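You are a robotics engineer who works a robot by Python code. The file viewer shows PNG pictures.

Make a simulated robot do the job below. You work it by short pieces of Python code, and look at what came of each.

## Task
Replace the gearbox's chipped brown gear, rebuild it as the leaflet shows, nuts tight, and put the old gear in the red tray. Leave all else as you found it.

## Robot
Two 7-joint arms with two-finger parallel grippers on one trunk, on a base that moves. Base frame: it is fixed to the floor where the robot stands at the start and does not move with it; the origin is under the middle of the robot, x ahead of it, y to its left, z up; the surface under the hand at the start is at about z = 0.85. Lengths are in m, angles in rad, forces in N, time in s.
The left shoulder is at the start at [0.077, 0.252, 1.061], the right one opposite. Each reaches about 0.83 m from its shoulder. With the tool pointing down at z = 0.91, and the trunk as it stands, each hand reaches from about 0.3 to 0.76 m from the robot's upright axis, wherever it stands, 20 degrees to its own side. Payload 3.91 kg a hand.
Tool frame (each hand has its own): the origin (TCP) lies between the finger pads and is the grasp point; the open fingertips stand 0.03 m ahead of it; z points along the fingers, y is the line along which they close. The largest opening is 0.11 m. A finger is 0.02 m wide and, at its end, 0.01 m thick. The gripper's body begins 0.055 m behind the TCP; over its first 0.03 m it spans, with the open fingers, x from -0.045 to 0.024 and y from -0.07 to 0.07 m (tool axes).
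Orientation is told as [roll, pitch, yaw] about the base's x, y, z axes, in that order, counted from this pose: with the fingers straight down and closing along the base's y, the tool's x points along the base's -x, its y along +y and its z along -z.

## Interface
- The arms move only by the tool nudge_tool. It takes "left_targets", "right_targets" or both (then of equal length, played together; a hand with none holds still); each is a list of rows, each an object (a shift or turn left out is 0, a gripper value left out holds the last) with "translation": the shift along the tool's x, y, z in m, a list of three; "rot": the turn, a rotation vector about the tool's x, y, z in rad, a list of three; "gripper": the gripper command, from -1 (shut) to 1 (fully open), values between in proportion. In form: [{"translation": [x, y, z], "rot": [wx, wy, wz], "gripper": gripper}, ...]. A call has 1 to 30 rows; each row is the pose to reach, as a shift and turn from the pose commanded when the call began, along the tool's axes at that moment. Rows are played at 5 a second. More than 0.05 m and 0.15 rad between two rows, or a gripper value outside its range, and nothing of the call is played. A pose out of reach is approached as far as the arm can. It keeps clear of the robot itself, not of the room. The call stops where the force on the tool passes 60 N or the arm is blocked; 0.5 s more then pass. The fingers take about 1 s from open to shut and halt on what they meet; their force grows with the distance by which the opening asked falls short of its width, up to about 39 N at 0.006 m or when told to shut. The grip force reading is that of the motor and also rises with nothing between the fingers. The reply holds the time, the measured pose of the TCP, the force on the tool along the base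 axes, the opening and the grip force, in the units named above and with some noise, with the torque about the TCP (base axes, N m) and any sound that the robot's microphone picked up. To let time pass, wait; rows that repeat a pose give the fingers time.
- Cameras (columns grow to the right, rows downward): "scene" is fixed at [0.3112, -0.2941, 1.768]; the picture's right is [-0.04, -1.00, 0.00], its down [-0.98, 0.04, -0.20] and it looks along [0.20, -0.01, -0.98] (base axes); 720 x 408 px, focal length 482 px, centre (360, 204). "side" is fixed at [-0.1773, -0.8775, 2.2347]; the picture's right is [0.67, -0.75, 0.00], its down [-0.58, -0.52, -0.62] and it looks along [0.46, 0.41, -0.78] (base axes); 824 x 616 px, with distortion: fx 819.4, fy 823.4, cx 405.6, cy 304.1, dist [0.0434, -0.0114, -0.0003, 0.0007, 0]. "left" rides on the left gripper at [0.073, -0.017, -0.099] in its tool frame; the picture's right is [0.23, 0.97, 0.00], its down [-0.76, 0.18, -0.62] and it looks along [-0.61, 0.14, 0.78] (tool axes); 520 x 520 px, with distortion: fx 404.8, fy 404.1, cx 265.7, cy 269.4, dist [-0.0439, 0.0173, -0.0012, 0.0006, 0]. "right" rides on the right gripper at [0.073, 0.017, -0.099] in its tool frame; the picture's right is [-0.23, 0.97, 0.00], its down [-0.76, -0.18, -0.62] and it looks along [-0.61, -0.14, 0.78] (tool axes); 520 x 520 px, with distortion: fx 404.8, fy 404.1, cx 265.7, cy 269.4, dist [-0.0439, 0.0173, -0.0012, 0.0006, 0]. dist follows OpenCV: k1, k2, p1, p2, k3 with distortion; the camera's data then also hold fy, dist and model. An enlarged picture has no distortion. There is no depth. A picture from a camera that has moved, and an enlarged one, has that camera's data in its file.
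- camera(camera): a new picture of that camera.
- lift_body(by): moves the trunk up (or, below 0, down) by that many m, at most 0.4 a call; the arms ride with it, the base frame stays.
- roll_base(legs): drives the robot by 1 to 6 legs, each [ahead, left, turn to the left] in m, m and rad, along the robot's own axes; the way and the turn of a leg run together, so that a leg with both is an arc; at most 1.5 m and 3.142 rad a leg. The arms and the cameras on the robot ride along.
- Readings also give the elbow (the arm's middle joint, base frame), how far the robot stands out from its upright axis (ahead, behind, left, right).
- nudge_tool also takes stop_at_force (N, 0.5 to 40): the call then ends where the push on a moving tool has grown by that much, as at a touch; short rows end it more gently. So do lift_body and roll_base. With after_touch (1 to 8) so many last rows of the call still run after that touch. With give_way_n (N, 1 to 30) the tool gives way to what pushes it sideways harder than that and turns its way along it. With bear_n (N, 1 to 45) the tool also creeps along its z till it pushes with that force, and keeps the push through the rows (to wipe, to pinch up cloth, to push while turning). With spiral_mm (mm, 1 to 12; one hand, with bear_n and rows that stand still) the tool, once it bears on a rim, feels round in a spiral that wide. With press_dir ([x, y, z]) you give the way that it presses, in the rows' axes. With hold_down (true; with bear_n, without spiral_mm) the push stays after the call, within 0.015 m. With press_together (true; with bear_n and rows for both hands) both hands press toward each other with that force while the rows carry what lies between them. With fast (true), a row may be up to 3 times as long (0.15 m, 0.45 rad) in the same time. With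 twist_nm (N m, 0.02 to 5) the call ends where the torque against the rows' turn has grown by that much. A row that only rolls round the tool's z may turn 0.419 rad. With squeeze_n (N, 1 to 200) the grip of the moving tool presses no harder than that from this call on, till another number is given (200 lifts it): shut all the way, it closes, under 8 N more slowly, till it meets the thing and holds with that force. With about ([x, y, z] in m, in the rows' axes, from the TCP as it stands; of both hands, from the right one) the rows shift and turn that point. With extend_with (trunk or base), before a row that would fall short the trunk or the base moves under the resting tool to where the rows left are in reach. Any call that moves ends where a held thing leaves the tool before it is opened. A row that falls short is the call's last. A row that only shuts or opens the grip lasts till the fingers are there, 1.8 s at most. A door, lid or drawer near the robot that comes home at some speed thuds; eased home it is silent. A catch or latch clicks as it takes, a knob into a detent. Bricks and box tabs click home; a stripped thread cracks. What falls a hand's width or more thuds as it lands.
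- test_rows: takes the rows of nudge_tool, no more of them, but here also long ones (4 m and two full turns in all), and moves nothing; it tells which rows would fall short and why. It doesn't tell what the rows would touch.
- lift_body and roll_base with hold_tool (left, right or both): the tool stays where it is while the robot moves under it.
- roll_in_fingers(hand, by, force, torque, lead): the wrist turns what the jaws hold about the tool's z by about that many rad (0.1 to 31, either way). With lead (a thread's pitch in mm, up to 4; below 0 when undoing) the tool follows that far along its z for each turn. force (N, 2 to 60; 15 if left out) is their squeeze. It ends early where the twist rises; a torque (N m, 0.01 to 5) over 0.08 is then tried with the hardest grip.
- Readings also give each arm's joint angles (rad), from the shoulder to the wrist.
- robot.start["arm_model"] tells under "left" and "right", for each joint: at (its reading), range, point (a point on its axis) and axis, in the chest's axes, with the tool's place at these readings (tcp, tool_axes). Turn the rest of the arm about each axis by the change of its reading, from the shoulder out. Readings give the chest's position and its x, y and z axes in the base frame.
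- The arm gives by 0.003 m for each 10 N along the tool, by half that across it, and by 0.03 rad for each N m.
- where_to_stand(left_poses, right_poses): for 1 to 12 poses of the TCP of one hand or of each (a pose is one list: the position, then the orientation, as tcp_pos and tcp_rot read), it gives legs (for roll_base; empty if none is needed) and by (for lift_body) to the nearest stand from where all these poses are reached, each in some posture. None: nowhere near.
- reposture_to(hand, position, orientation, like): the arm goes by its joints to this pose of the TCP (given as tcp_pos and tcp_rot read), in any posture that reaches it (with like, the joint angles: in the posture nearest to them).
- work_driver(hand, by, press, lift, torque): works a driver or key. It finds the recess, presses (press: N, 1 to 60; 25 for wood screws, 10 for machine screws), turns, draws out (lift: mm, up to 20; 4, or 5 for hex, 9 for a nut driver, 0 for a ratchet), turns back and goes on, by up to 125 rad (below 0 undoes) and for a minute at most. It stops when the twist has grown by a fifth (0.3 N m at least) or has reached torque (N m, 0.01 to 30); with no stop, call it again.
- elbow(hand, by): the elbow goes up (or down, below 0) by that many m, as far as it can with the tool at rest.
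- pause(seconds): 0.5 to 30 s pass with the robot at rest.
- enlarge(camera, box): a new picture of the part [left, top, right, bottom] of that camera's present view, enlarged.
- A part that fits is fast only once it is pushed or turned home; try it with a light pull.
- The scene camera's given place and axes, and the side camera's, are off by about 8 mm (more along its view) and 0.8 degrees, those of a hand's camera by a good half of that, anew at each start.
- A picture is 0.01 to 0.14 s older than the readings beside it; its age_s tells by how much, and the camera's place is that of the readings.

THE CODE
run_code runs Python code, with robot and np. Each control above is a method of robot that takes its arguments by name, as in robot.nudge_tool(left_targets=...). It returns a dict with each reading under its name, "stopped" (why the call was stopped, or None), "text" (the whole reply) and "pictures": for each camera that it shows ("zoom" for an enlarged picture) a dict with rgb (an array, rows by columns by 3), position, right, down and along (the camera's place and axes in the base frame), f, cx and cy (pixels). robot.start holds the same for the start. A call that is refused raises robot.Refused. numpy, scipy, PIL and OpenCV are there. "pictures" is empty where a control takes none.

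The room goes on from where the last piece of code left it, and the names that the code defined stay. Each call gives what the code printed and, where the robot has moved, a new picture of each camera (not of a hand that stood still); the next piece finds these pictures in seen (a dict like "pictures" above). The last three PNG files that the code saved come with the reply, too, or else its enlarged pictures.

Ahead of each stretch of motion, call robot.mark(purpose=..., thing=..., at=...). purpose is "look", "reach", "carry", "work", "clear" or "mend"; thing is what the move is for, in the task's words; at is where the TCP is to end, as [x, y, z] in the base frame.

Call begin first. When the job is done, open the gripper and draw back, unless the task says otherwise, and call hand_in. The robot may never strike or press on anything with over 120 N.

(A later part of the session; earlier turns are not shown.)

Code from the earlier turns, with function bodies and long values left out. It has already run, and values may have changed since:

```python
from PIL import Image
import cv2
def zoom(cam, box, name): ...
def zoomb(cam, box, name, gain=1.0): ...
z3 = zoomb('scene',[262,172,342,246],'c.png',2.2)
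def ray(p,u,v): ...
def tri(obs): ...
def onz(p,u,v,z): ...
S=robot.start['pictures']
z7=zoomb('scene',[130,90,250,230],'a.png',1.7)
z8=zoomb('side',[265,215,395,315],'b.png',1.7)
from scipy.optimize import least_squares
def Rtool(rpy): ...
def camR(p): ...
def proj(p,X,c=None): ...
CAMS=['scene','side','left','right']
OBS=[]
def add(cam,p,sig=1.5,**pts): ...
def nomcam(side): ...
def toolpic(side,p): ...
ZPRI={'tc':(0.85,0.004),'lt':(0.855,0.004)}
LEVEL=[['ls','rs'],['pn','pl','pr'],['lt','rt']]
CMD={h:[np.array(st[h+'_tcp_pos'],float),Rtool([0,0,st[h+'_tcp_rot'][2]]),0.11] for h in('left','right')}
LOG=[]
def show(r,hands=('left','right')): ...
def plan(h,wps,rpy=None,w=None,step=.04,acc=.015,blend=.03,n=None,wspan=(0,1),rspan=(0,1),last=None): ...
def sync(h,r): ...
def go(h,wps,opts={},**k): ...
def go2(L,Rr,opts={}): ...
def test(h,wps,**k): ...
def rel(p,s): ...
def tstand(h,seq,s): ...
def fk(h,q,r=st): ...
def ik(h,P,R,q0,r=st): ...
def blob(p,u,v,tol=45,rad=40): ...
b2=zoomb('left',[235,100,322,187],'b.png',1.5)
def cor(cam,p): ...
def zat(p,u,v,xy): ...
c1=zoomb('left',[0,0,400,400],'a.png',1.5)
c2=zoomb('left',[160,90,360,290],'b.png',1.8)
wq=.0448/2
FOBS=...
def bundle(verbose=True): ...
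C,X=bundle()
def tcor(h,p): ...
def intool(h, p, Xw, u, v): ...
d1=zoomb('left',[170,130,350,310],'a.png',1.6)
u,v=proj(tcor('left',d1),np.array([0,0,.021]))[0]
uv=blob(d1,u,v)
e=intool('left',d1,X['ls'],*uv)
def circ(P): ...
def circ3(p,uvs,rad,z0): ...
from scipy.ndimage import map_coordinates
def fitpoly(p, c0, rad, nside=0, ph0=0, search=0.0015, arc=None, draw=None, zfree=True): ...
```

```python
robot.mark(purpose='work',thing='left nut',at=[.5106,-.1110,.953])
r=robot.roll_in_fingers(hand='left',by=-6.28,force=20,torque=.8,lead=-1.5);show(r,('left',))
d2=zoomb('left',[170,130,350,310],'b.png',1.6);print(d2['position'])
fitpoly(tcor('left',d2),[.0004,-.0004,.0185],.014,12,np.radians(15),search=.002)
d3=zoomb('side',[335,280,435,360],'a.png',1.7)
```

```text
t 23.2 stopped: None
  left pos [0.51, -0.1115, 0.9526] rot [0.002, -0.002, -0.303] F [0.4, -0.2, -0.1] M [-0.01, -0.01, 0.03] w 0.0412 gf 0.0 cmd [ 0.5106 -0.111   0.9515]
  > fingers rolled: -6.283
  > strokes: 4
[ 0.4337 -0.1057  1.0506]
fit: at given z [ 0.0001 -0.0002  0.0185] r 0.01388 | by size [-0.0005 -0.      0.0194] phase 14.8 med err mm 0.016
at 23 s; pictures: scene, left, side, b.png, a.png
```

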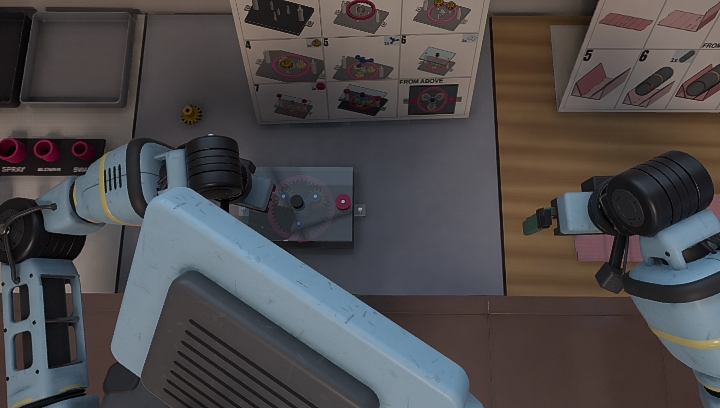

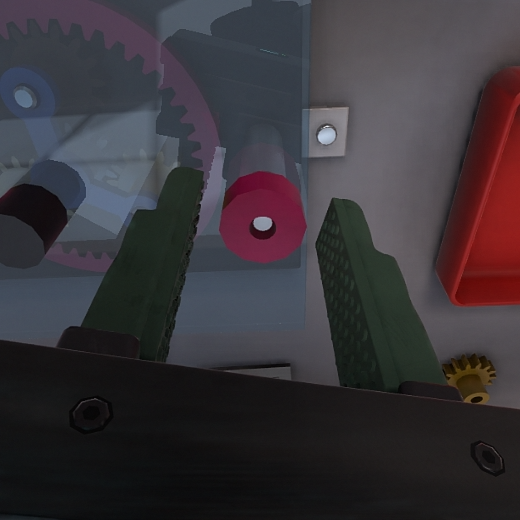

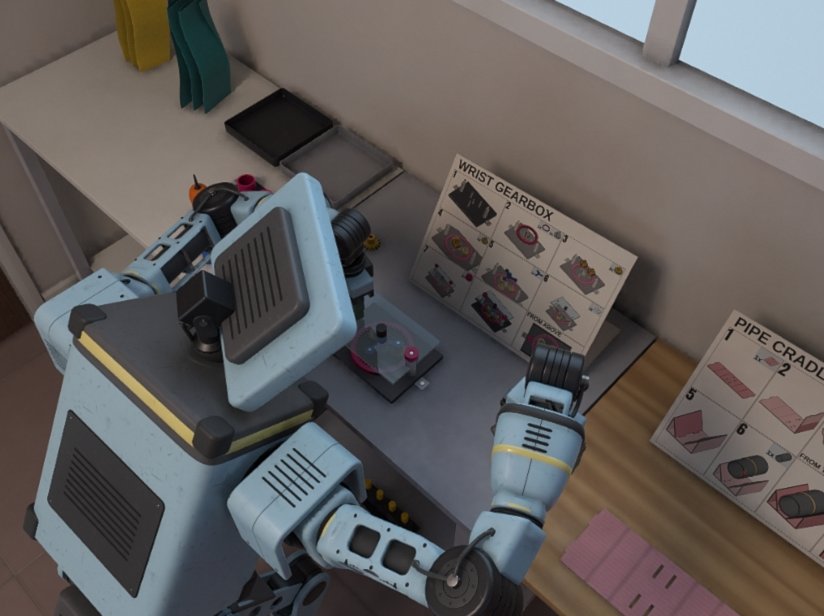

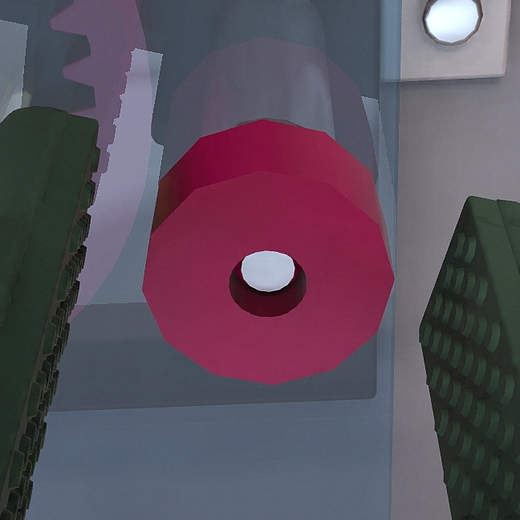

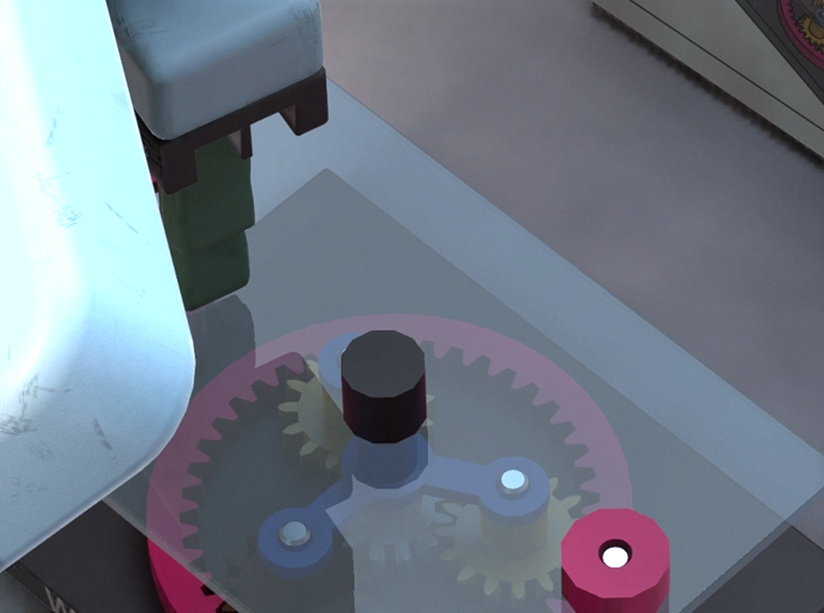

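```python
print(r['text'])
if r['left_elbow'][2]>1.05:
    robot.mark(purpose='work',thing='left nut',at=[.5106,-.1110,.96])
    r=robot.roll_in_fingers(hand='left',by=-25,force=20,torque=.8,lead=-1.25);show(r,('left',));print(r['left_elbow'])
    d2=zoomb('left',[170,130,350,310],'b.png',1.6);print(d2['position'])
    fitpoly(tcor('left',d2),[.0,-.0002,.019],.014,12,np.radians(15),search=.002)
```

```text
time_s: 23.2
left_tcp_pos: [0.51, -0.1115, 0.9526]
left_tcp_rot: [0.002, -0.002, -0.303]
left_contact_force: [0.4, -0.2, -0.1]
left_mean force: [-0.37, -0.28, -2.34]
left_moment: [-0.01, -0.01, 0.03]
left_gripper_width: 0.0412
left_grasp_force: 0.0
left_joint angles: [2.072, 0.311, -1.253, 1.766, 1.567, -1.876, 1.145]
left_elbow: [0.4427, 0.1735, 1.0521]
right_tcp_pos: [0.4262, -0.6068, 1.0935]
right_tcp_rot: [0.0, 0.0, -0.001]
right_contact_force: [-0.1, 0.1, 0.5]
right_mean force: [-0.08, -0.07, 0.27]
right_moment: [0.0, -0.01, 0.0]
right_gripper_width: 0.11
right_grasp_force: 0.1
right_joint angles: [0.585, 1.998, 0.339, 1.857, 2.091, -1.765, 0.407]
right_elbow: [0.1424, -0.6987, 1.2088]
trunk travel left (down, up): [-0.325, 0.19]
robot x, y, heading: [0.0432, -0.1479, -0.001]
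stands out: [0.517, 0.312, 0.391, 0.627]
chest position: [0.1, -0.1498, 1.0709]
chest axes: [[0.8453, -0.0013, -0.5343], [0.0015, 1.0, 0.0], [0.5343, -0.0008, 0.8453]]
fingers rolled: -6.283
strokes: 4
t 69.1 stopped: it has come off its thread and is still held
  left pos [0.5099, -0.112, 0.962] rot [0.01, -0.003, 1.103] F [-0.5, 0.5, 0.6] M [-0.02, -0.01, 0.01] w 0.0253 gf 19.4 cmd [ 0.5106 -0.111   0.9515]
  > fingers rolled: -20.246
  > strokes: 7
  > stopped: it has come off its thread and is still held
[0.4443, 0.1692, 1.0416]
[ 0.4926 -0.1851  1.059 ]
fit: at given z [-0.0002  0.0001  0.019 ] r 0.01397 | by size [-0.0004  0.0001  0.0192] phase 10.0 med err mm 0.038
at 69 s; pictures: scene, left, side, b.png
```

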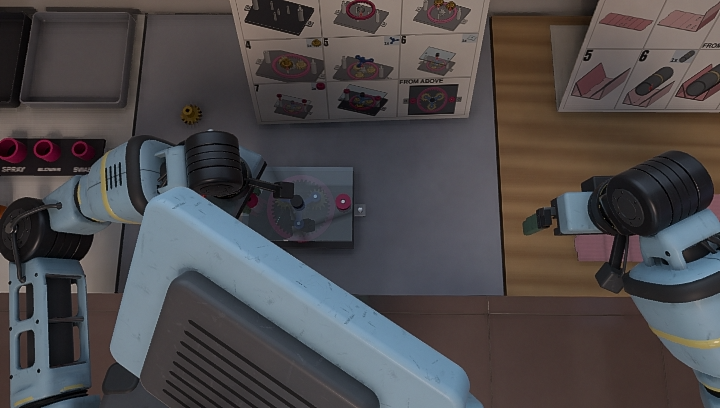

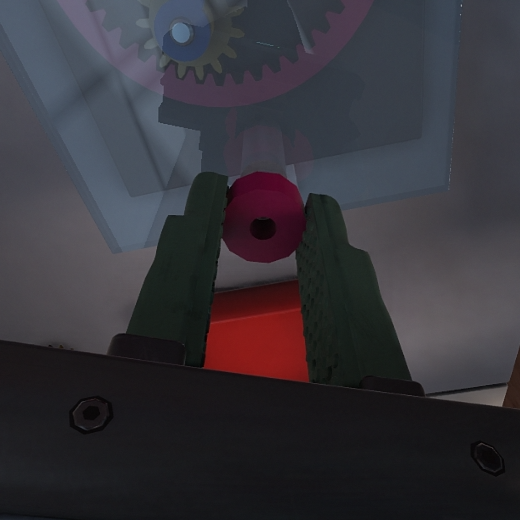

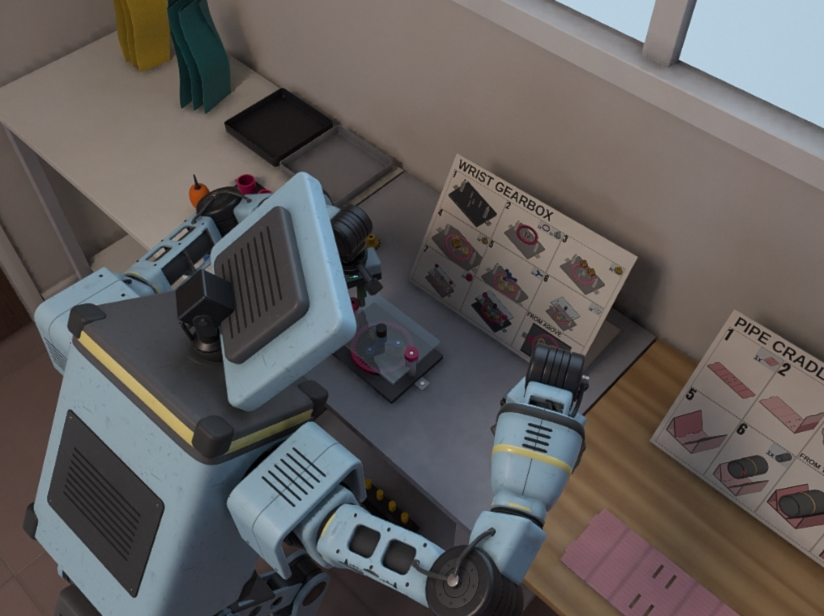

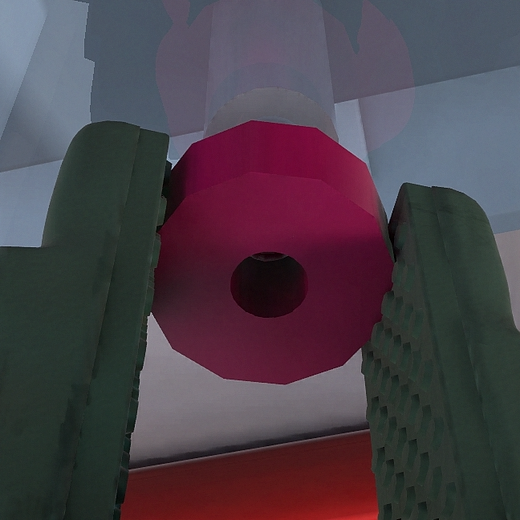

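```python
sync('left',r);CMD['left'][2]=0.0;rL=r
e1=zoomb('scene',[0,130,160,300],'a.png',1.7)
e2=zoomb('side',[150,140,310,280],'b.png',1.7)
L0=cor('left',S['left'])
Image.fromarray(S['left']['rgb'][140:340,380:520]).resize((560,800),Image.LANCZOS).save('c.png')
b=onz(L0,450,205,.85);print('bottle',b,zat(L0,490,262,b));print('green',onz(L0,520,222,.85))
print('scene blue',onz(cor('scene',S['scene']),55,254,.88))
for n,uv in dict(fl=(230,199),fr=(405,201),nr=(395,378)).items():print('tray',n,onz(cor('scene',z7),*uv,.875))
print(tri([(cor('scene',z7),404,204),(cor('side',z8),543,340)]))
print('leaflet',onz(cor('scene',S['scene']),258,124,.85),onz(cor('scene',S['scene']),469,117,.85))
print(r['left_joint angles'])
```

```text
bottle [0.5171 0.2264 0.85  ] [0.5178 0.2259 0.9423]
green [0.5191 0.3077 0.85  ]
scene blue [0.4339 0.2551 0.88  ]
tray fl [0.613  0.1028 0.875 ]
tray fr [ 0.6076 -0.0125  0.875 ]
tray nr [ 0.4893 -0.01    0.875 ]
(array([ 0.6032, -0.0145,  0.8828]), [0.0001942903435001201, 0.00019429034349993454])
leaflet [ 0.6854 -0.1072  0.85  ] [ 0.6856 -0.5309  0.85  ]
[2.04, 0.284, -1.196, 1.745, 1.548, -1.939, 2.545]
at 69 s; pictures: a.png, b.png, c.png
```

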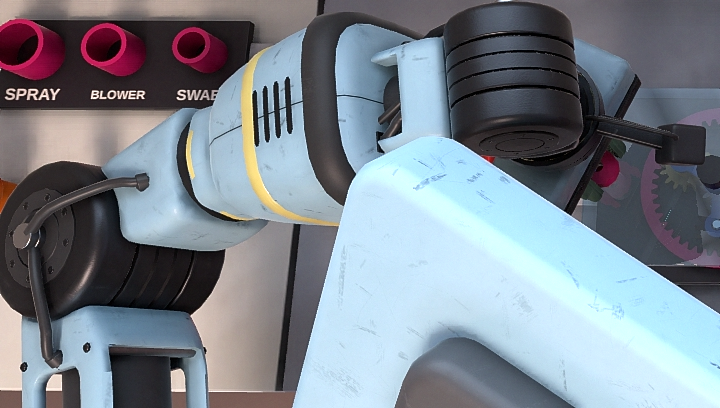

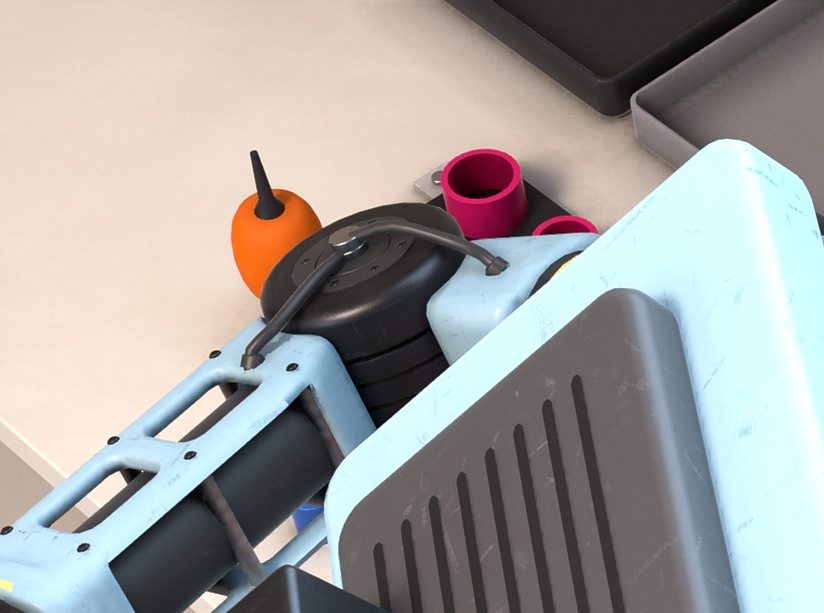

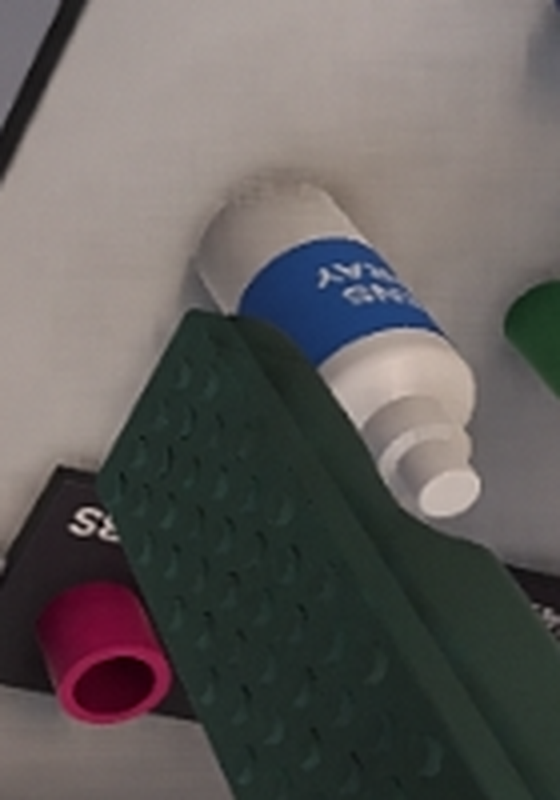

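```python
robot.mark(purpose='carry',thing='left nut',at=[.435,0,.882])
r=robot.elbow(hand='left',by=.11);show(r,('left',));print(r['left_elbow'],r['left_joint angles'])
CMD['left'][0]=(np.array(r['left_tcp_pos'])+rL['left_tcp_pos'])/2;CMD['left'][1]=Rtool([0,0,r['left_tcp_rot'][2]])
P=CMD['left'][0]
wp=[[P[0],P[1],.99],[.435,0,.985],[.435,0,.888]]
rows,_=plan('left',wp,rpy=[0,0,-.3],rspan=(.08,.92))
t=robot.test_rows(left_targets=rows)['text'];print(t,len(rows))
if 'every row' in t and r['left_elbow'][2]>1.12:
    r=go('left',wp,rpy=[0,0,-.3],rspan=(.08,.92));print(r['left_elbow'])
    d2=zoomb('left',[150,110,370,330],'b.png',1.6);print(d2['position'])
```

```text
t 70.3 stopped: None
  left pos [0.5097, -0.1121, 0.962] rot [0.01, -0.003, 1.103] F [0.4, 0.1, 0.3] M [0.01, -0.02, 0.01] w 0.0252 gf 37.9 cmd [ 0.5099 -0.112   0.962 ]
[0.4293, 0.1841, 1.1582] [2.443, 0.337, -1.676, 1.744, 1.864, -1.532, 2.491]
every row is in reach 15
t 73.6 stopped: None
  left pos [0.4346, 0.0005, 0.8882] rot [0.007, 0.014, -0.299] F [-0.1, -0.2, -1.1] M [-0.01, 0.0, 0.02] w 0.0252 gf 37.9 cmd [0.435 0.    0.888]
  > left joints allow a turn about the tool's z of: [4.189, -1.745]
[0.3819, 0.3034, 1.0857]
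[0.3602 0.0051 0.9896]
at 74 s; pictures: scene, left, side, b.png
```

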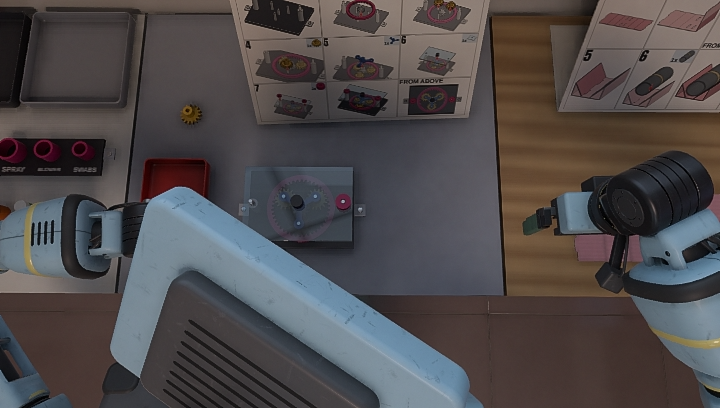

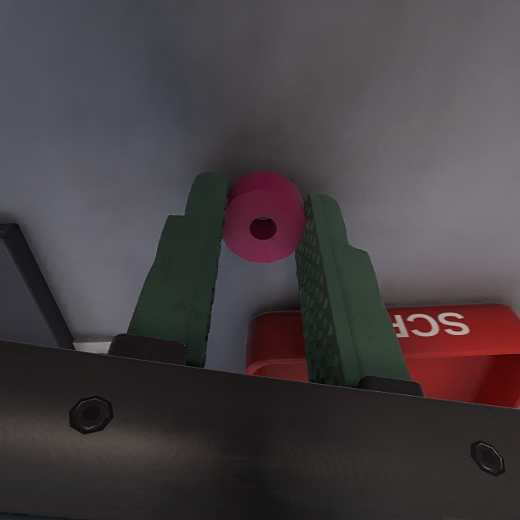

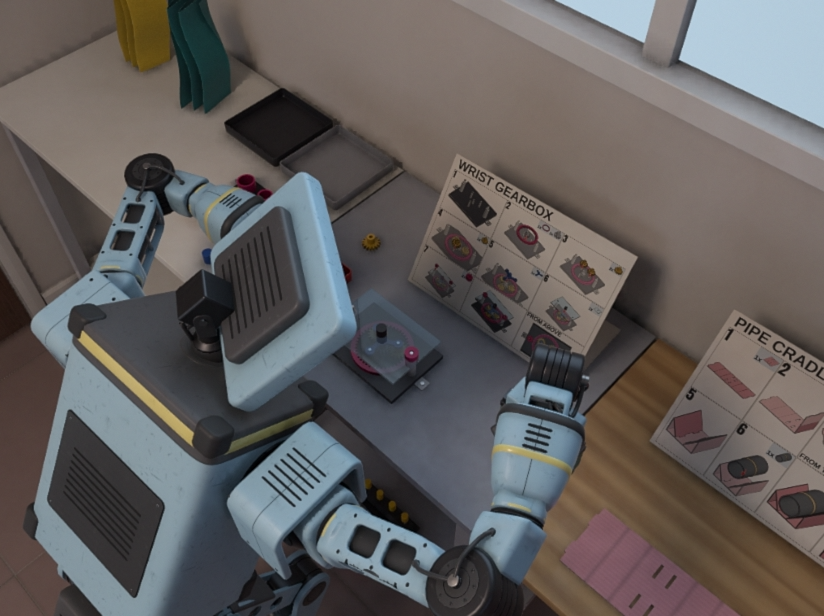

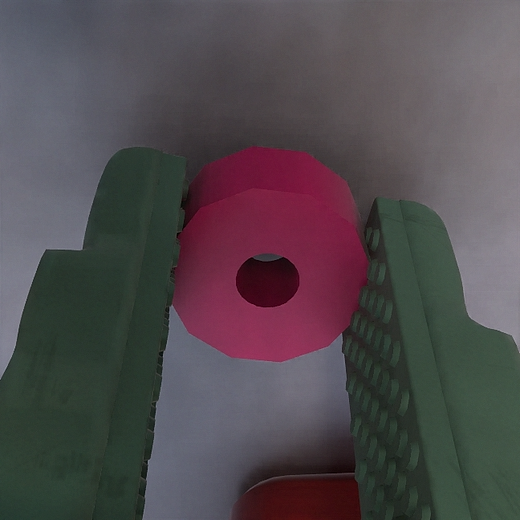

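```python
def down(h,to,force=3,step=.001,rpy=None,opts={},**k):
    return go(h,[to],step=step,acc=step,last=step,rpy=rpy,opts=dict(stop_at_force=force,**opts),**k)
def grip(h,w,sq=None):
    o={} if sq is None else dict(squeeze_n=sq)
    r=robot.nudge_tool(**{h+'_targets':[{'gripper':float(w/.055-1)}]},**o);CMD[h][2]=w;show(r,(h,));return r
CMD['left'][1]=Rtool([.005,.012,-.3])
r=down('left',[.435,0,.878],rpy=[0,0,-.3],rspan=(0,.4))
if r['stopped']:
    NUTL=np.array(r['left_tcp_pos'])
    robot.mark(purpose='clear',thing='left nut',at=[.435,.01,.98])
    grip('left',.042)
    r=go('left',[[.435,0,.93],[.435,.01,.98]]);print(r['left_elbow'])
    n1=zoomb('left',[150,0,350,200],'b.png',1.6)
```

```text
t 75.5 stopped: stopped in row 7 (left hand): the force on the tool changed by as much as was asked; the commanded pose now lies on the row's line, as far along as the tool got
  left pos [0.435, 0.0009, 0.8853] rot [0.002, 0.002, -0.299] F [-0.6, -0.2, 0.0] M [-0.02, 0.05, -0.01] w 0.0252 gf 38.1 cmd [0.435  0.0009 0.8853]
  > left joints allow a turn about the tool's z of: [4.189, -1.745]
  > stopped in row 7 (left hand): the force on the tool changed by as much as was asked; the commanded pose now lies on the row's line, as far along as the tool got
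t 76.0 stopped: None
  left pos [0.435, 0.0009, 0.8853] rot [0.002, 0.002, -0.299] F [0.0, 0.2, 0.6] M [0.03, 0.01, 0.01] w 0.042 gf 0.1 cmd [0.435  0.0009 0.8853]
  > left joints allow a turn about the tool's z of: [4.189, -1.745]
t 77.4 stopped: None
  left pos [0.4363, 0.0087, 0.9812] rot [0.002, 0.002, -0.299] F [0.2, 0.5, -0.1] M [0.0, -0.01, -0.03] w 0.042 gf 0.0 cmd [0.435 0.01  0.98 ]
  > left joints allow a turn about the tool's z of: [4.189, -1.92]
[0.3711, 0.3101, 1.1324]
at 77 s; pictures: scene, left, side, b.png
```

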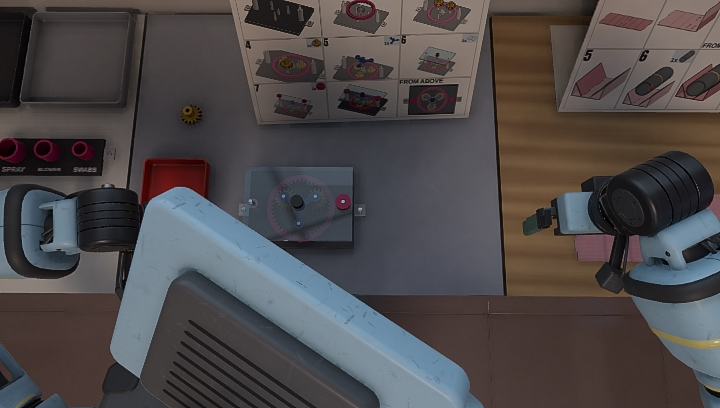

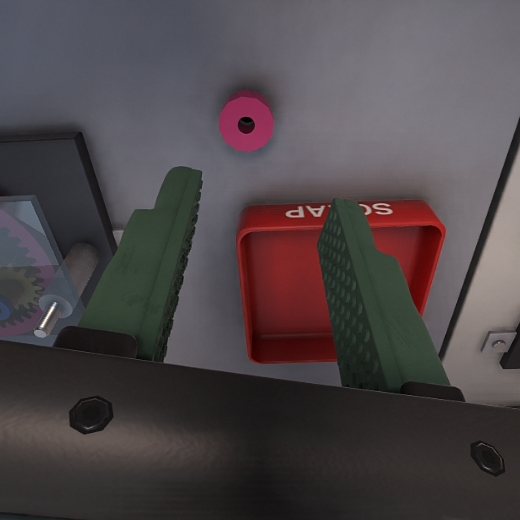

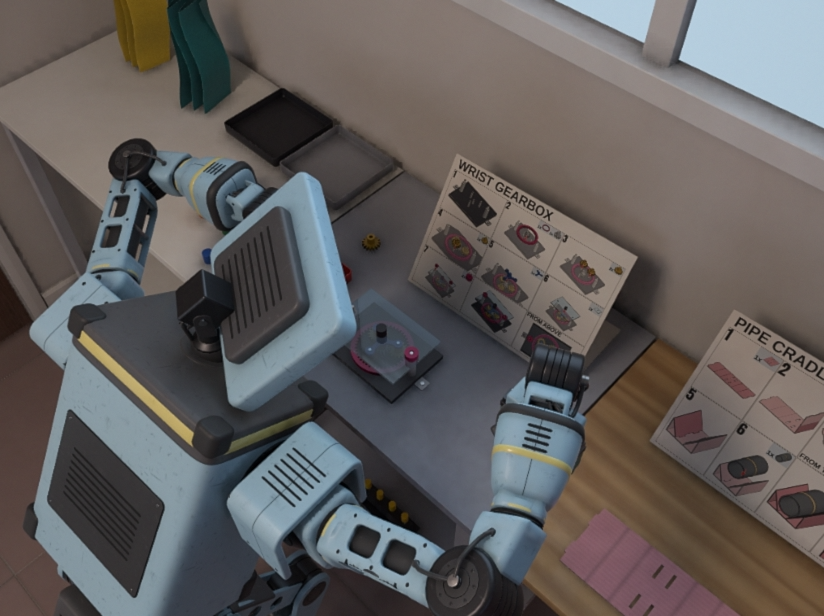

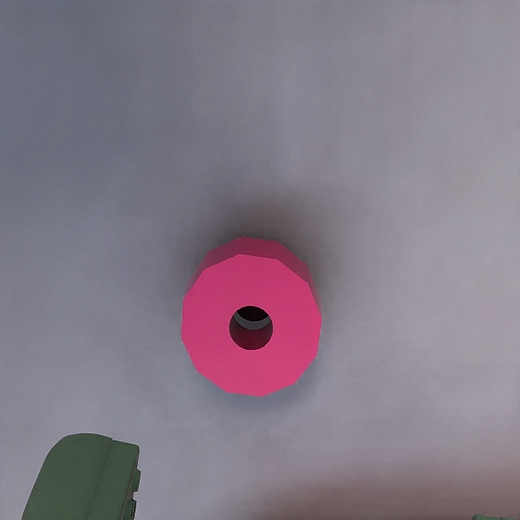

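```python
cN,phN=fitpoly(cor('left',n1),[.435,0.0005,.8635],.014,12,0,search=.003)
s1=zoomb('left',[0,240,110,350],'a.png',1.7)
base=LOG[-1]
q,e=ik('right',np.array([.503,-.276,1.05]),Rtool([0,0,-.3]),np.array([2.6,.6,-1.6,1.9,1.9,-1.6,1.0]),base);print(q,e,fk('right',q,base)[2][3])
q0=np.array(base['right_joint angles'])
for t in np.linspace(0,1,7):
    p,Rr,pts=fk('right',q0+(q-q0)*t,base);print('   ',p,Rr[:,2],pts[3])
fitpoly(cor('scene',z3),[.5031,-.2758,.933],.014,12,0,search=.002)
fitpoly(cor('side',d3),[.5031,-.2758,.933],.014,12,0,search=.002)
```

```text
fit: at given z [0.4354 0.0001 0.8635] r 0.01423 | by size [0.4343 0.0003 0.8668] phase 3.3 med err mm 0.018
[ 2.6524  0.5689 -1.6833  1.8112  2.0342 -1.6347  1.5307] 4.4227203512758114e-05 [ 0.3757 -0.5553  1.207 ]
    [ 0.4266 -0.6058  1.0931] [ 0.002  -0.0015 -1.    ] [ 0.1418 -0.6999  1.2095]
    [ 0.42   -0.6262  1.0468] [ 0.0558  0.246  -0.9677] [ 0.1224 -0.7277  1.1312]
    [ 0.4465 -0.5884  1.0054] [ 0.0529  0.4522 -0.8904] [ 0.1554 -0.7326  1.0609]
    [ 0.4848 -0.5071  0.9942] [-0.0218  0.5514 -0.834 ] [ 0.2261 -0.7145  1.0277]
    [ 0.508  -0.4087  1.01  ] [-0.1111  0.5041 -0.8565] [ 0.3057 -0.6759  1.0464]
    [ 0.5085 -0.3235  1.0323] [-0.121   0.3081 -0.9437] [ 0.363  -0.6211  1.113 ]
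    [ 0.503 -0.276  1.05 ] [ 0.  0. -1.] [ 0.3757 -0.5553  1.207 ]
fit: at given z [ 0.5026 -0.2758  0.933 ] r 0.01404 | by size [ 0.5021 -0.2759  0.9353] phase -2.1 med err mm 0.034
fit: at given z [ 0.5029 -0.2759  0.933 ] r 0.01398 | by size [ 0.5041 -0.2749  0.9308] phase -2.1 med err mm 0.030
at 77 s; pictures: a.png
```

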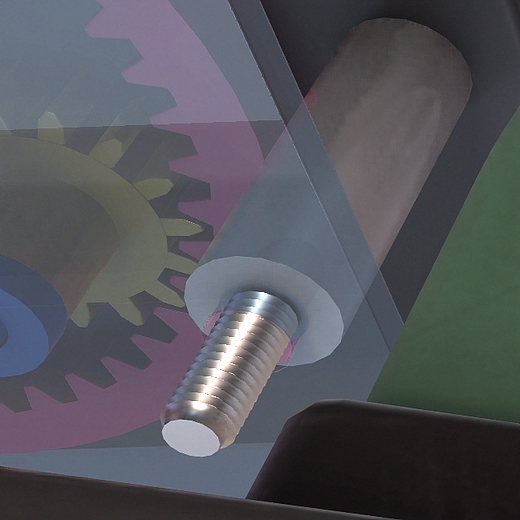

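```python
robot.mark(purpose='reach',thing='right nut',at=[.503,-.276,.952])
q[6]-=.525
r=robot.reposture_to(hand='right',position=[.503,-.276,1.05],orientation=[0,0,.225],like=q.tolist())
CMD['right']=[np.array([.503,-.276,1.05]),Rtool([0,0,.225]),.11];show(r,('right',));print(r['right_joint angles'],r['right_elbow'])
k1=zoomb('right',[140,0,520,380],'a.png',1.3)
k2=zoomb('right',[140,20,340,220],'b.png',1.3)
if not r['stopped']:
    r=go('right',[[.503,-.276,.98]],w=.045)
    k3=zoomb('right',[160,90,360,290],'c.png',1.5)
    k4=robot.enlarge(camera='right',box=[140,0,520,380])['pictures']['zoom']
```

```text
t 82.2 stopped: None
  right pos [0.5027, -0.2747, 1.0499] rot [0.003, 0.003, 0.226] F [-0.3, -0.3, 0.1] M [-0.01, 0.0, 0.02] w 0.11 gf 0.1 cmd [ 0.503 -0.276  1.05 ]
[2.595, 0.569, -1.613, 1.806, 2.004, -1.681, 1.028] [0.3832, -0.557, 1.1941]
t 83.4 stopped: None
  right pos [0.5022, -0.2767, 0.9795] rot [0.003, 0.005, 0.226] F [-0.4, 0.3, 0.1] M [0.0, 0.01, 0.02] w 0.0448 gf 0.1 cmd [ 0.503 -0.276  0.98 ]
  > right joints allow a turn about the tool's z of: [2.094, -4.014]
at 83 s; pictures: scene, right, side, a.png, b.png, c.png
```

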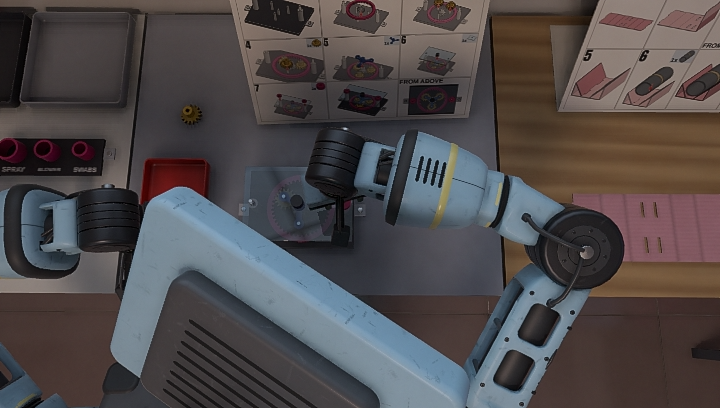

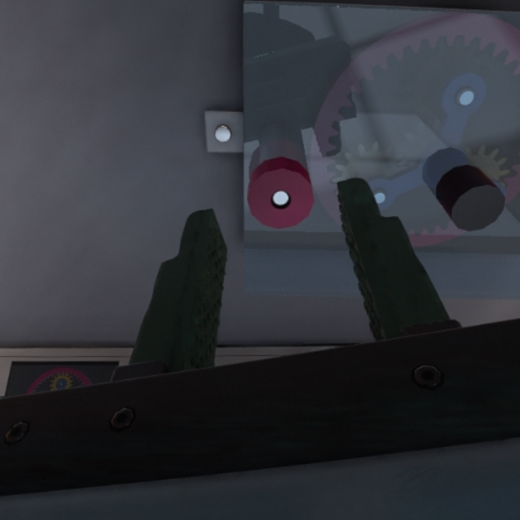

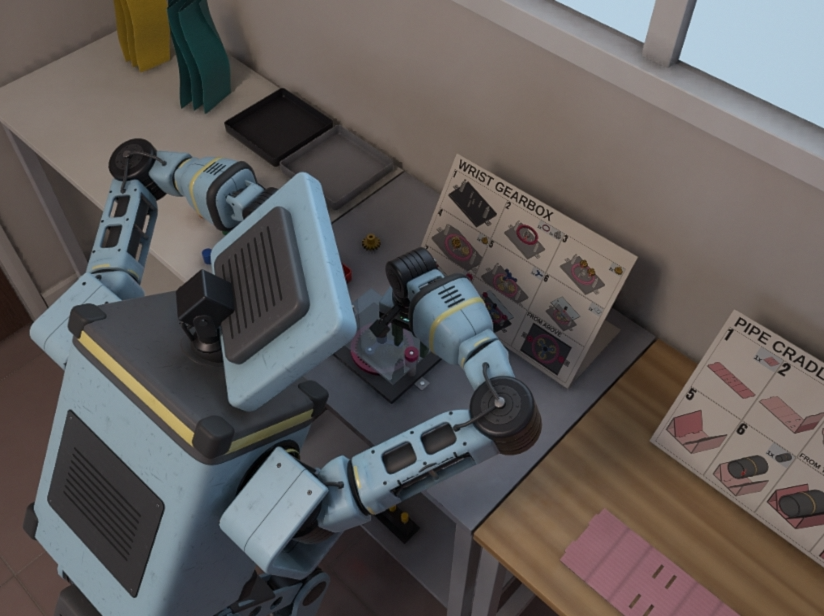

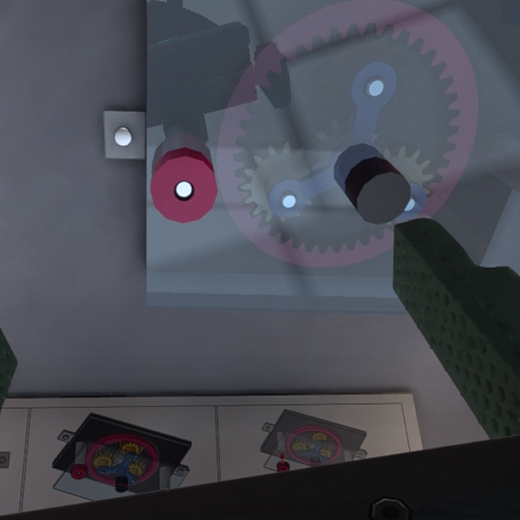

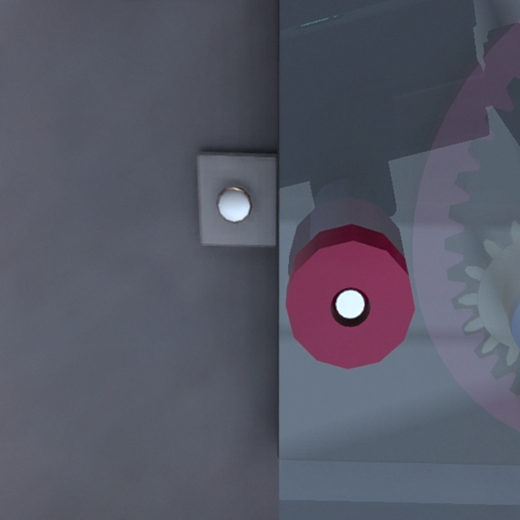

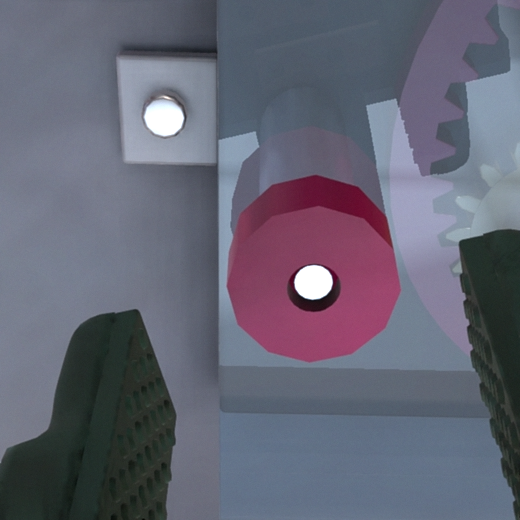

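```python
add('right',k1,sig=.8,rs=blob(k1,184,189),rt=(123,137),pn=blob(k1,376,88,30),pr=blob(k1,289,201),knob=(383,198))
add('right',k2,rs=blob(k2,350,303),rt=(234,206))
add('right',k3,rs=blob(k3,313,282),rt=(164,117))
u,v=proj(cor('right',k4),X['pn'])[0];add('right',k4,sig=1,pn=blob(k4,u,v,30))
FOBS+=[('right',toolpic('right',k3),[.01,-wq,.03],137,308),('right',toolpic('right',k3),[-.01,-wq,.03],177,414),('right',toolpic('right',k3),[.01,wq,.03],457,241)]
C,X=bundle()
cR,_=fitpoly(tcor('right',k3),[0,0,.047],.014,12,np.radians(15),search=.003,draw='a.png')
fitpoly(cor('right',k3),[.503,-.276,.933],.014,12,0,search=.003)
```

```text
blob (184, 189) -> 183.5 188.8 154
blob (376, 88) -> 375.7 87.8 167
blob (289, 201) -> 288.5 201.0 113
blob (350, 303) -> 349.8 303.8 575
blob (313, 282) -> 313.1 281.8 932
blob (442, 135) -> 443.9 135.5 268
  fres left [-0.01, -0.055, 0.03] [-1.5533 -4.4831]
scene [ 0.0073 -0.0057  0.0116  0.0131 -0.0063 -0.0099]
side [ 0.0005  0.0062  0.0208  0.0011 -0.0049  0.0049]
left [ 0.0004 -0.0016  0.0119  0.0011  0.0018  0.0126]
right [-0.0052 -0.0015 -0.0043  0.0042  0.0014  0.0042]
knob [ 0.5061 -0.1935  0.9349] [0.0005 0.0004 0.001 ]
ls [ 0.5094 -0.1119  0.9309] [0.0006 0.0004 0.0011]
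lt [ 0.5105 -0.0819  0.8573] [0.0007 0.0005 0.0013]
pl [ 0.5242 -0.165   0.8963] [0.0006 0.0004 0.0011]
pn [ 0.4726 -0.1922  0.8963] [0.0005 0.0004 0.001 ]
pr [ 0.5219 -0.2232  0.8963] [0.0006 0.0004 0.0011]
rs [ 0.5029 -0.2748  0.9308] [0.0006 0.0004 0.0011]
rt [ 0.5019 -0.3044  0.8573] [0.0007 0.0006 0.0013]
spare [0.7067 0.0265 0.8764] [0.0014 0.0009 0.0016]
sw [0.6328 0.1857 0.8546] [0.0022 0.002  0.0032]
tc [ 0.3327 -0.564   0.8512] [0.0012 0.0012 0.0026]
cost 24.5379474272329 finger [-0.0002  0.0006 -0.    ]
fit: at given z [-0.0022  0.0009  0.047 ] r 0.01403 | by size [-0.002   0.0009  0.0467] phase 15.2 med err mm 0.022
fit: at given z [ 0.5024 -0.2743  0.933 ] r 0.01380 | by size [ 0.5035 -0.2742  0.9309] phase -2.2 med err mm 0.013
at 83 s; pictures: a.png
```

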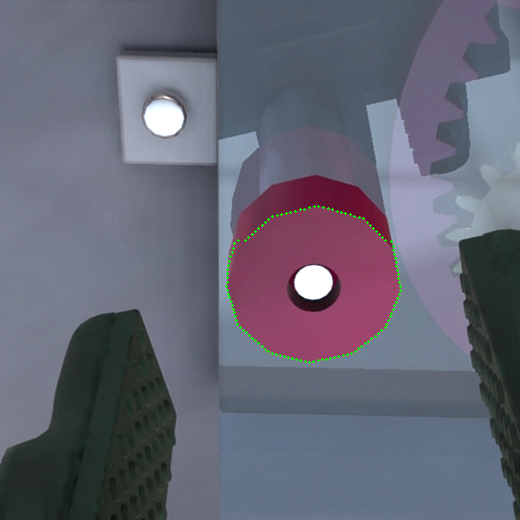

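```python
def aim(h,c,want): return CMD[h][0]+CMD[h][1]@(np.array(c)-np.array(want))
T=aim('right',cR,[0,0,.018]);print(T)
robot.mark(purpose='reach',thing='right nut',at=T.tolist())
r=go('right',[T],acc=.008)
k5=zoomb('right',[190,145,370,325],'a.png',1.5)
c,_=fitpoly(tcor('right',k5),[0,0,.018],.014,12,np.radians(15),search=.002)
if np.hypot(c[0],c[1])<.0011:
    robot.mark(purpose='work',thing='right nut',at=(T+[0,0,.009]).tolist())
    r=robot.roll_in_fingers(hand='right',by=-31,force=20,torque=.8,lead=-1.25);show(r,('right',));print(r['right_elbow'],r['right_joint angles'])
    k6=zoomb('right',[190,145,370,325],'b.png',1.5)
    c,_=fitpoly(tcor('right',k6),[0,0,.018],.014,12,np.radians(15),search=.002)
```

```text
[ 0.5048 -0.2747  0.9513]
t 84.4 stopped: None
  right pos [0.5056, -0.2749, 0.9514] rot [0.003, 0.005, 0.226] F [1.1, -0.3, 0.2] M [0.0, 0.0, 0.02] w 0.0448 gf 0.0 cmd [ 0.5048 -0.2747  0.9513]
  > right joints allow a turn about the tool's z of: [2.094, -4.014]
fit: at given z [0.002  0.0005 0.018 ] r 0.01385 | by size [0.0012 0.0004 0.0193] phase 14.8 med err mm 0.023
at 84 s; pictures: scene, right, side, a.png
```

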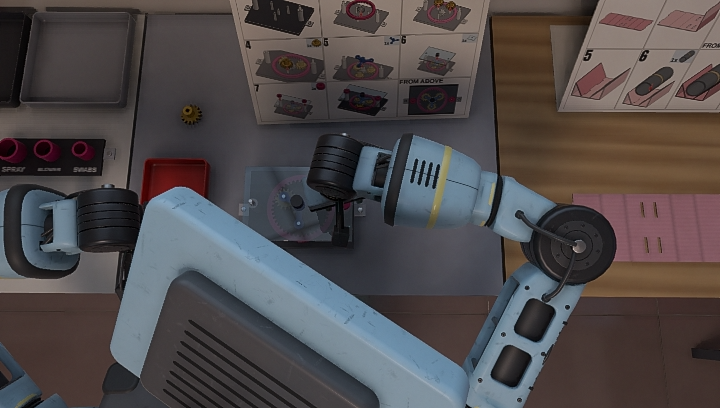

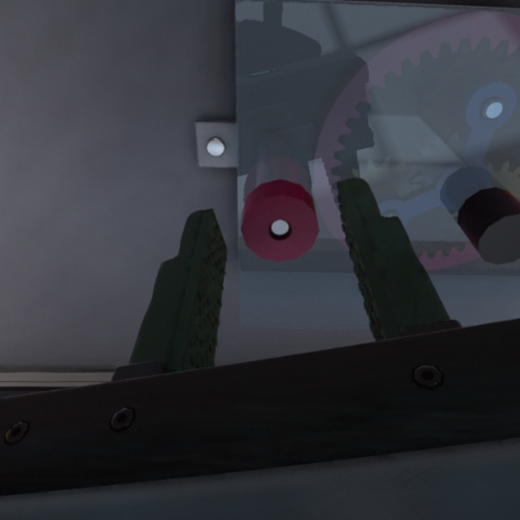

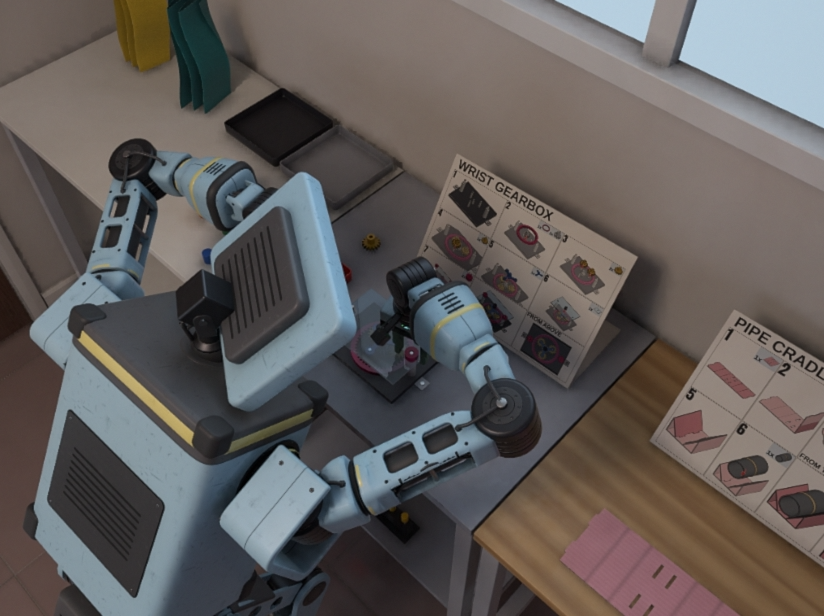

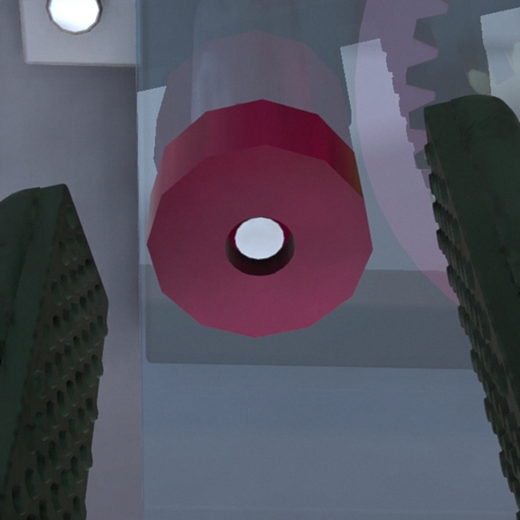

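```python
robot.mark(purpose='work',thing='right nut',at=(T+[0,0,.009]).tolist())
r=robot.roll_in_fingers(hand='right',by=-31,force=20,torque=.8,lead=-1.25);show(r,('right',));print(r['right_elbow'],r['right_joint angles'])
k6=zoomb('right',[190,145,370,325],'b.png',1.5)
c,_=fitpoly(tcor('right',k6),[0,0,.018],.014,12,np.radians(15),search=.002)
```

```text
t 138.8 stopped: it has come off its thread and is still held
  right pos [0.5046, -0.2741, 0.961] rot [-0.004, -0.001, -2.39] F [0.9, 1.7, -0.3] M [0.08, -0.03, 0.0] w 0.0254 gf 18.4 cmd [ 0.5048 -0.2747  0.9513]
  > fingers rolled: -25.656
  > strokes: 9
  > stopped: it has come off its thread and is still held
[0.4188, -0.5513, 1.042] [2.019, 0.539, -1.159, 1.916, 1.6, -1.936, -2.532]
fit: at given z [0.0007 0.0002 0.018 ] r 0.01377 | by size [-0.0006  0.      0.02  ] phase 22.5 med err mm 0.031
at 139 s; pictures: scene, right, side, b.png
```

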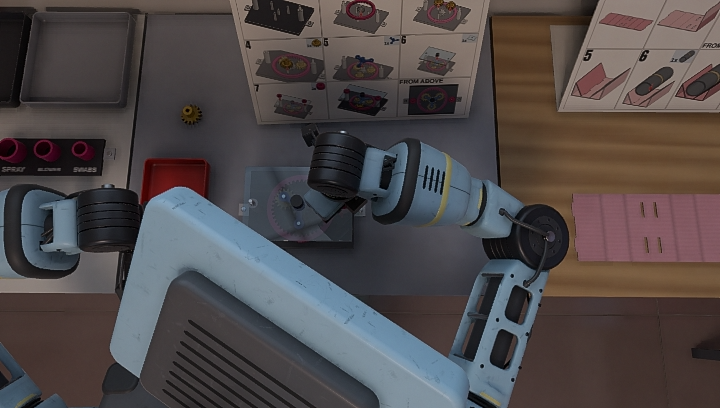

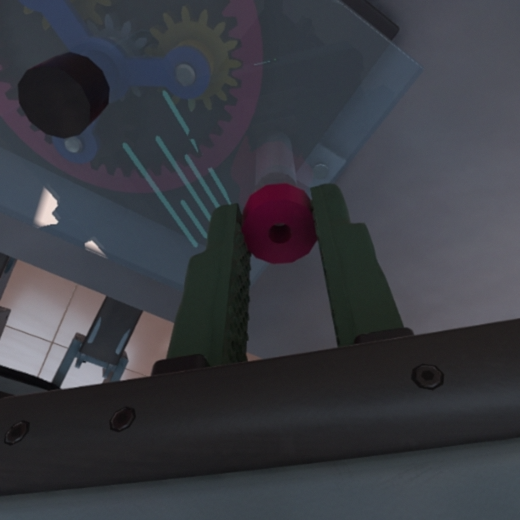

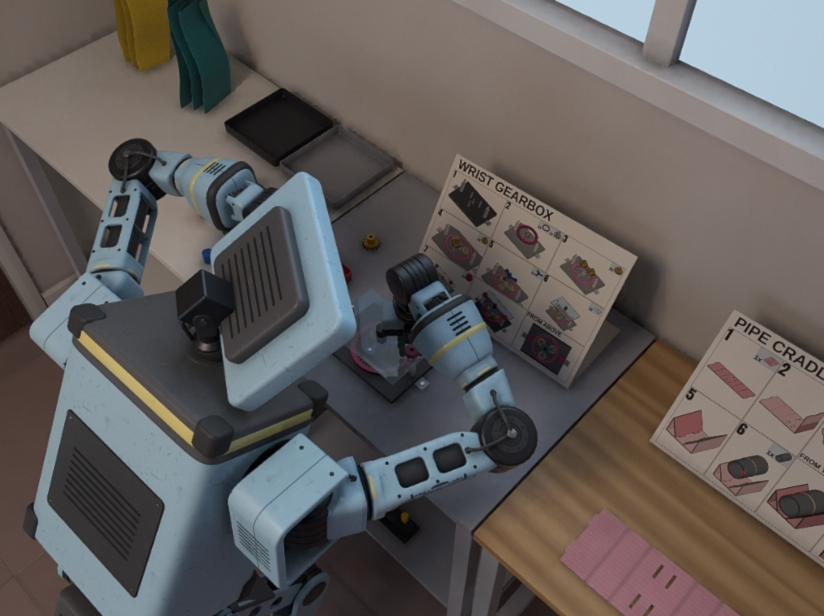

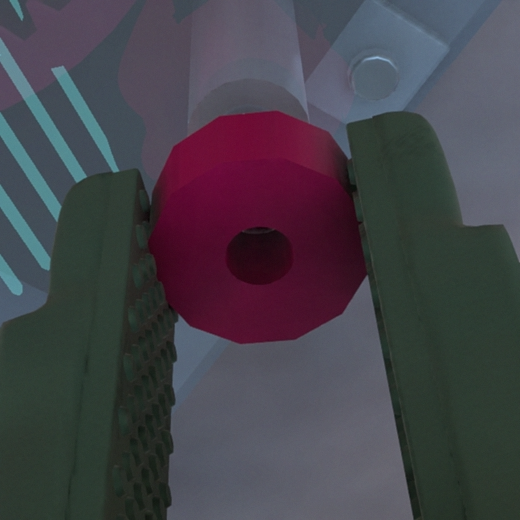

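```python
rR=r;sync('right',r);CMD['right'][2]=0.0
robot.mark(purpose='carry',thing='right nut',at=[.41,-.36,.886])
r=robot.elbow(hand='right',by=.09);show(r,('right',));print(r['right_elbow'])
sync('right',r);P=CMD['right'][0]
wp=[[P[0],P[1],.995],[.41,-.36,.985],[.41,-.36,.890]]
rows,_=plan('right',wp,rpy=[0,0,2.0],rspan=(.06,.95),blend=.02)
t=robot.test_rows(right_targets=rows)['text'];print(t,len(rows),rows[-1])
if 'every row' in t:
    r=go('right',wp,rpy=[0,0,2.0],rspan=(.06,.95),blend=.02);print(r['right_elbow'],r['right_joint angles'])
    if not r['stopped']:
        r=down('right',[.41,-.36,.880])
        NUTR=np.array(r['right_tcp_pos'])
```

```text
t 140.0 stopped: None
  right pos [0.5046, -0.2741, 0.9611] rot [-0.004, 0.0, -2.39] F [-0.9, 0.0, -0.2] M [0.04, 0.01, -0.01] w 0.0251 gf 38.0 cmd [ 0.5046 -0.2741  0.961 ]
[0.3989, -0.5643, 1.1273]
every row is in reach 18 {'translation': [-0.127767776891783, -0.001550030993881634, 0.07110676896083493], 'rot': [-0.002727224906236873, 0.00378636992360548, 1.8931824375554507]}
t 144.0 stopped: None
  right pos [0.4093, -0.3603, 0.8895] rot [0.003, 0.002, 2.005] F [-0.2, 0.4, -0.4] M [0.01, -0.02, -0.03] w 0.0251 gf 37.5 cmd [ 0.41 -0.36  0.89]
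  > right joints allow a turn about the tool's z of: [3.665, -2.269]
[0.3249, -0.6525, 1.1131] [2.4, 0.948, -1.798, 2.372, 1.674, -1.457, -0.606]
t 146.2 stopped: stopped in row 9 (right hand): the force on the tool changed by as much as was asked; the commanded pose now lies on the row's line, as far along as the tool got
  right pos [0.4104, -0.3606, 0.8855] rot [0.003, 0.002, 2.005] F [0.4, -0.3, 0.4] M [0.02, -0.03, -0.03] w 0.0251 gf 37.1 cmd [ 0.4104 -0.3606  0.8855]
  > right joints allow a turn about the tool's z of: [3.491, -2.269]
  > stopped in row 9 (right hand): the force on the tool changed by as much as was asked; the commanded pose now lies on the row's line, as far along as the tool got
at 146 s; pictures: scene, right, side
```

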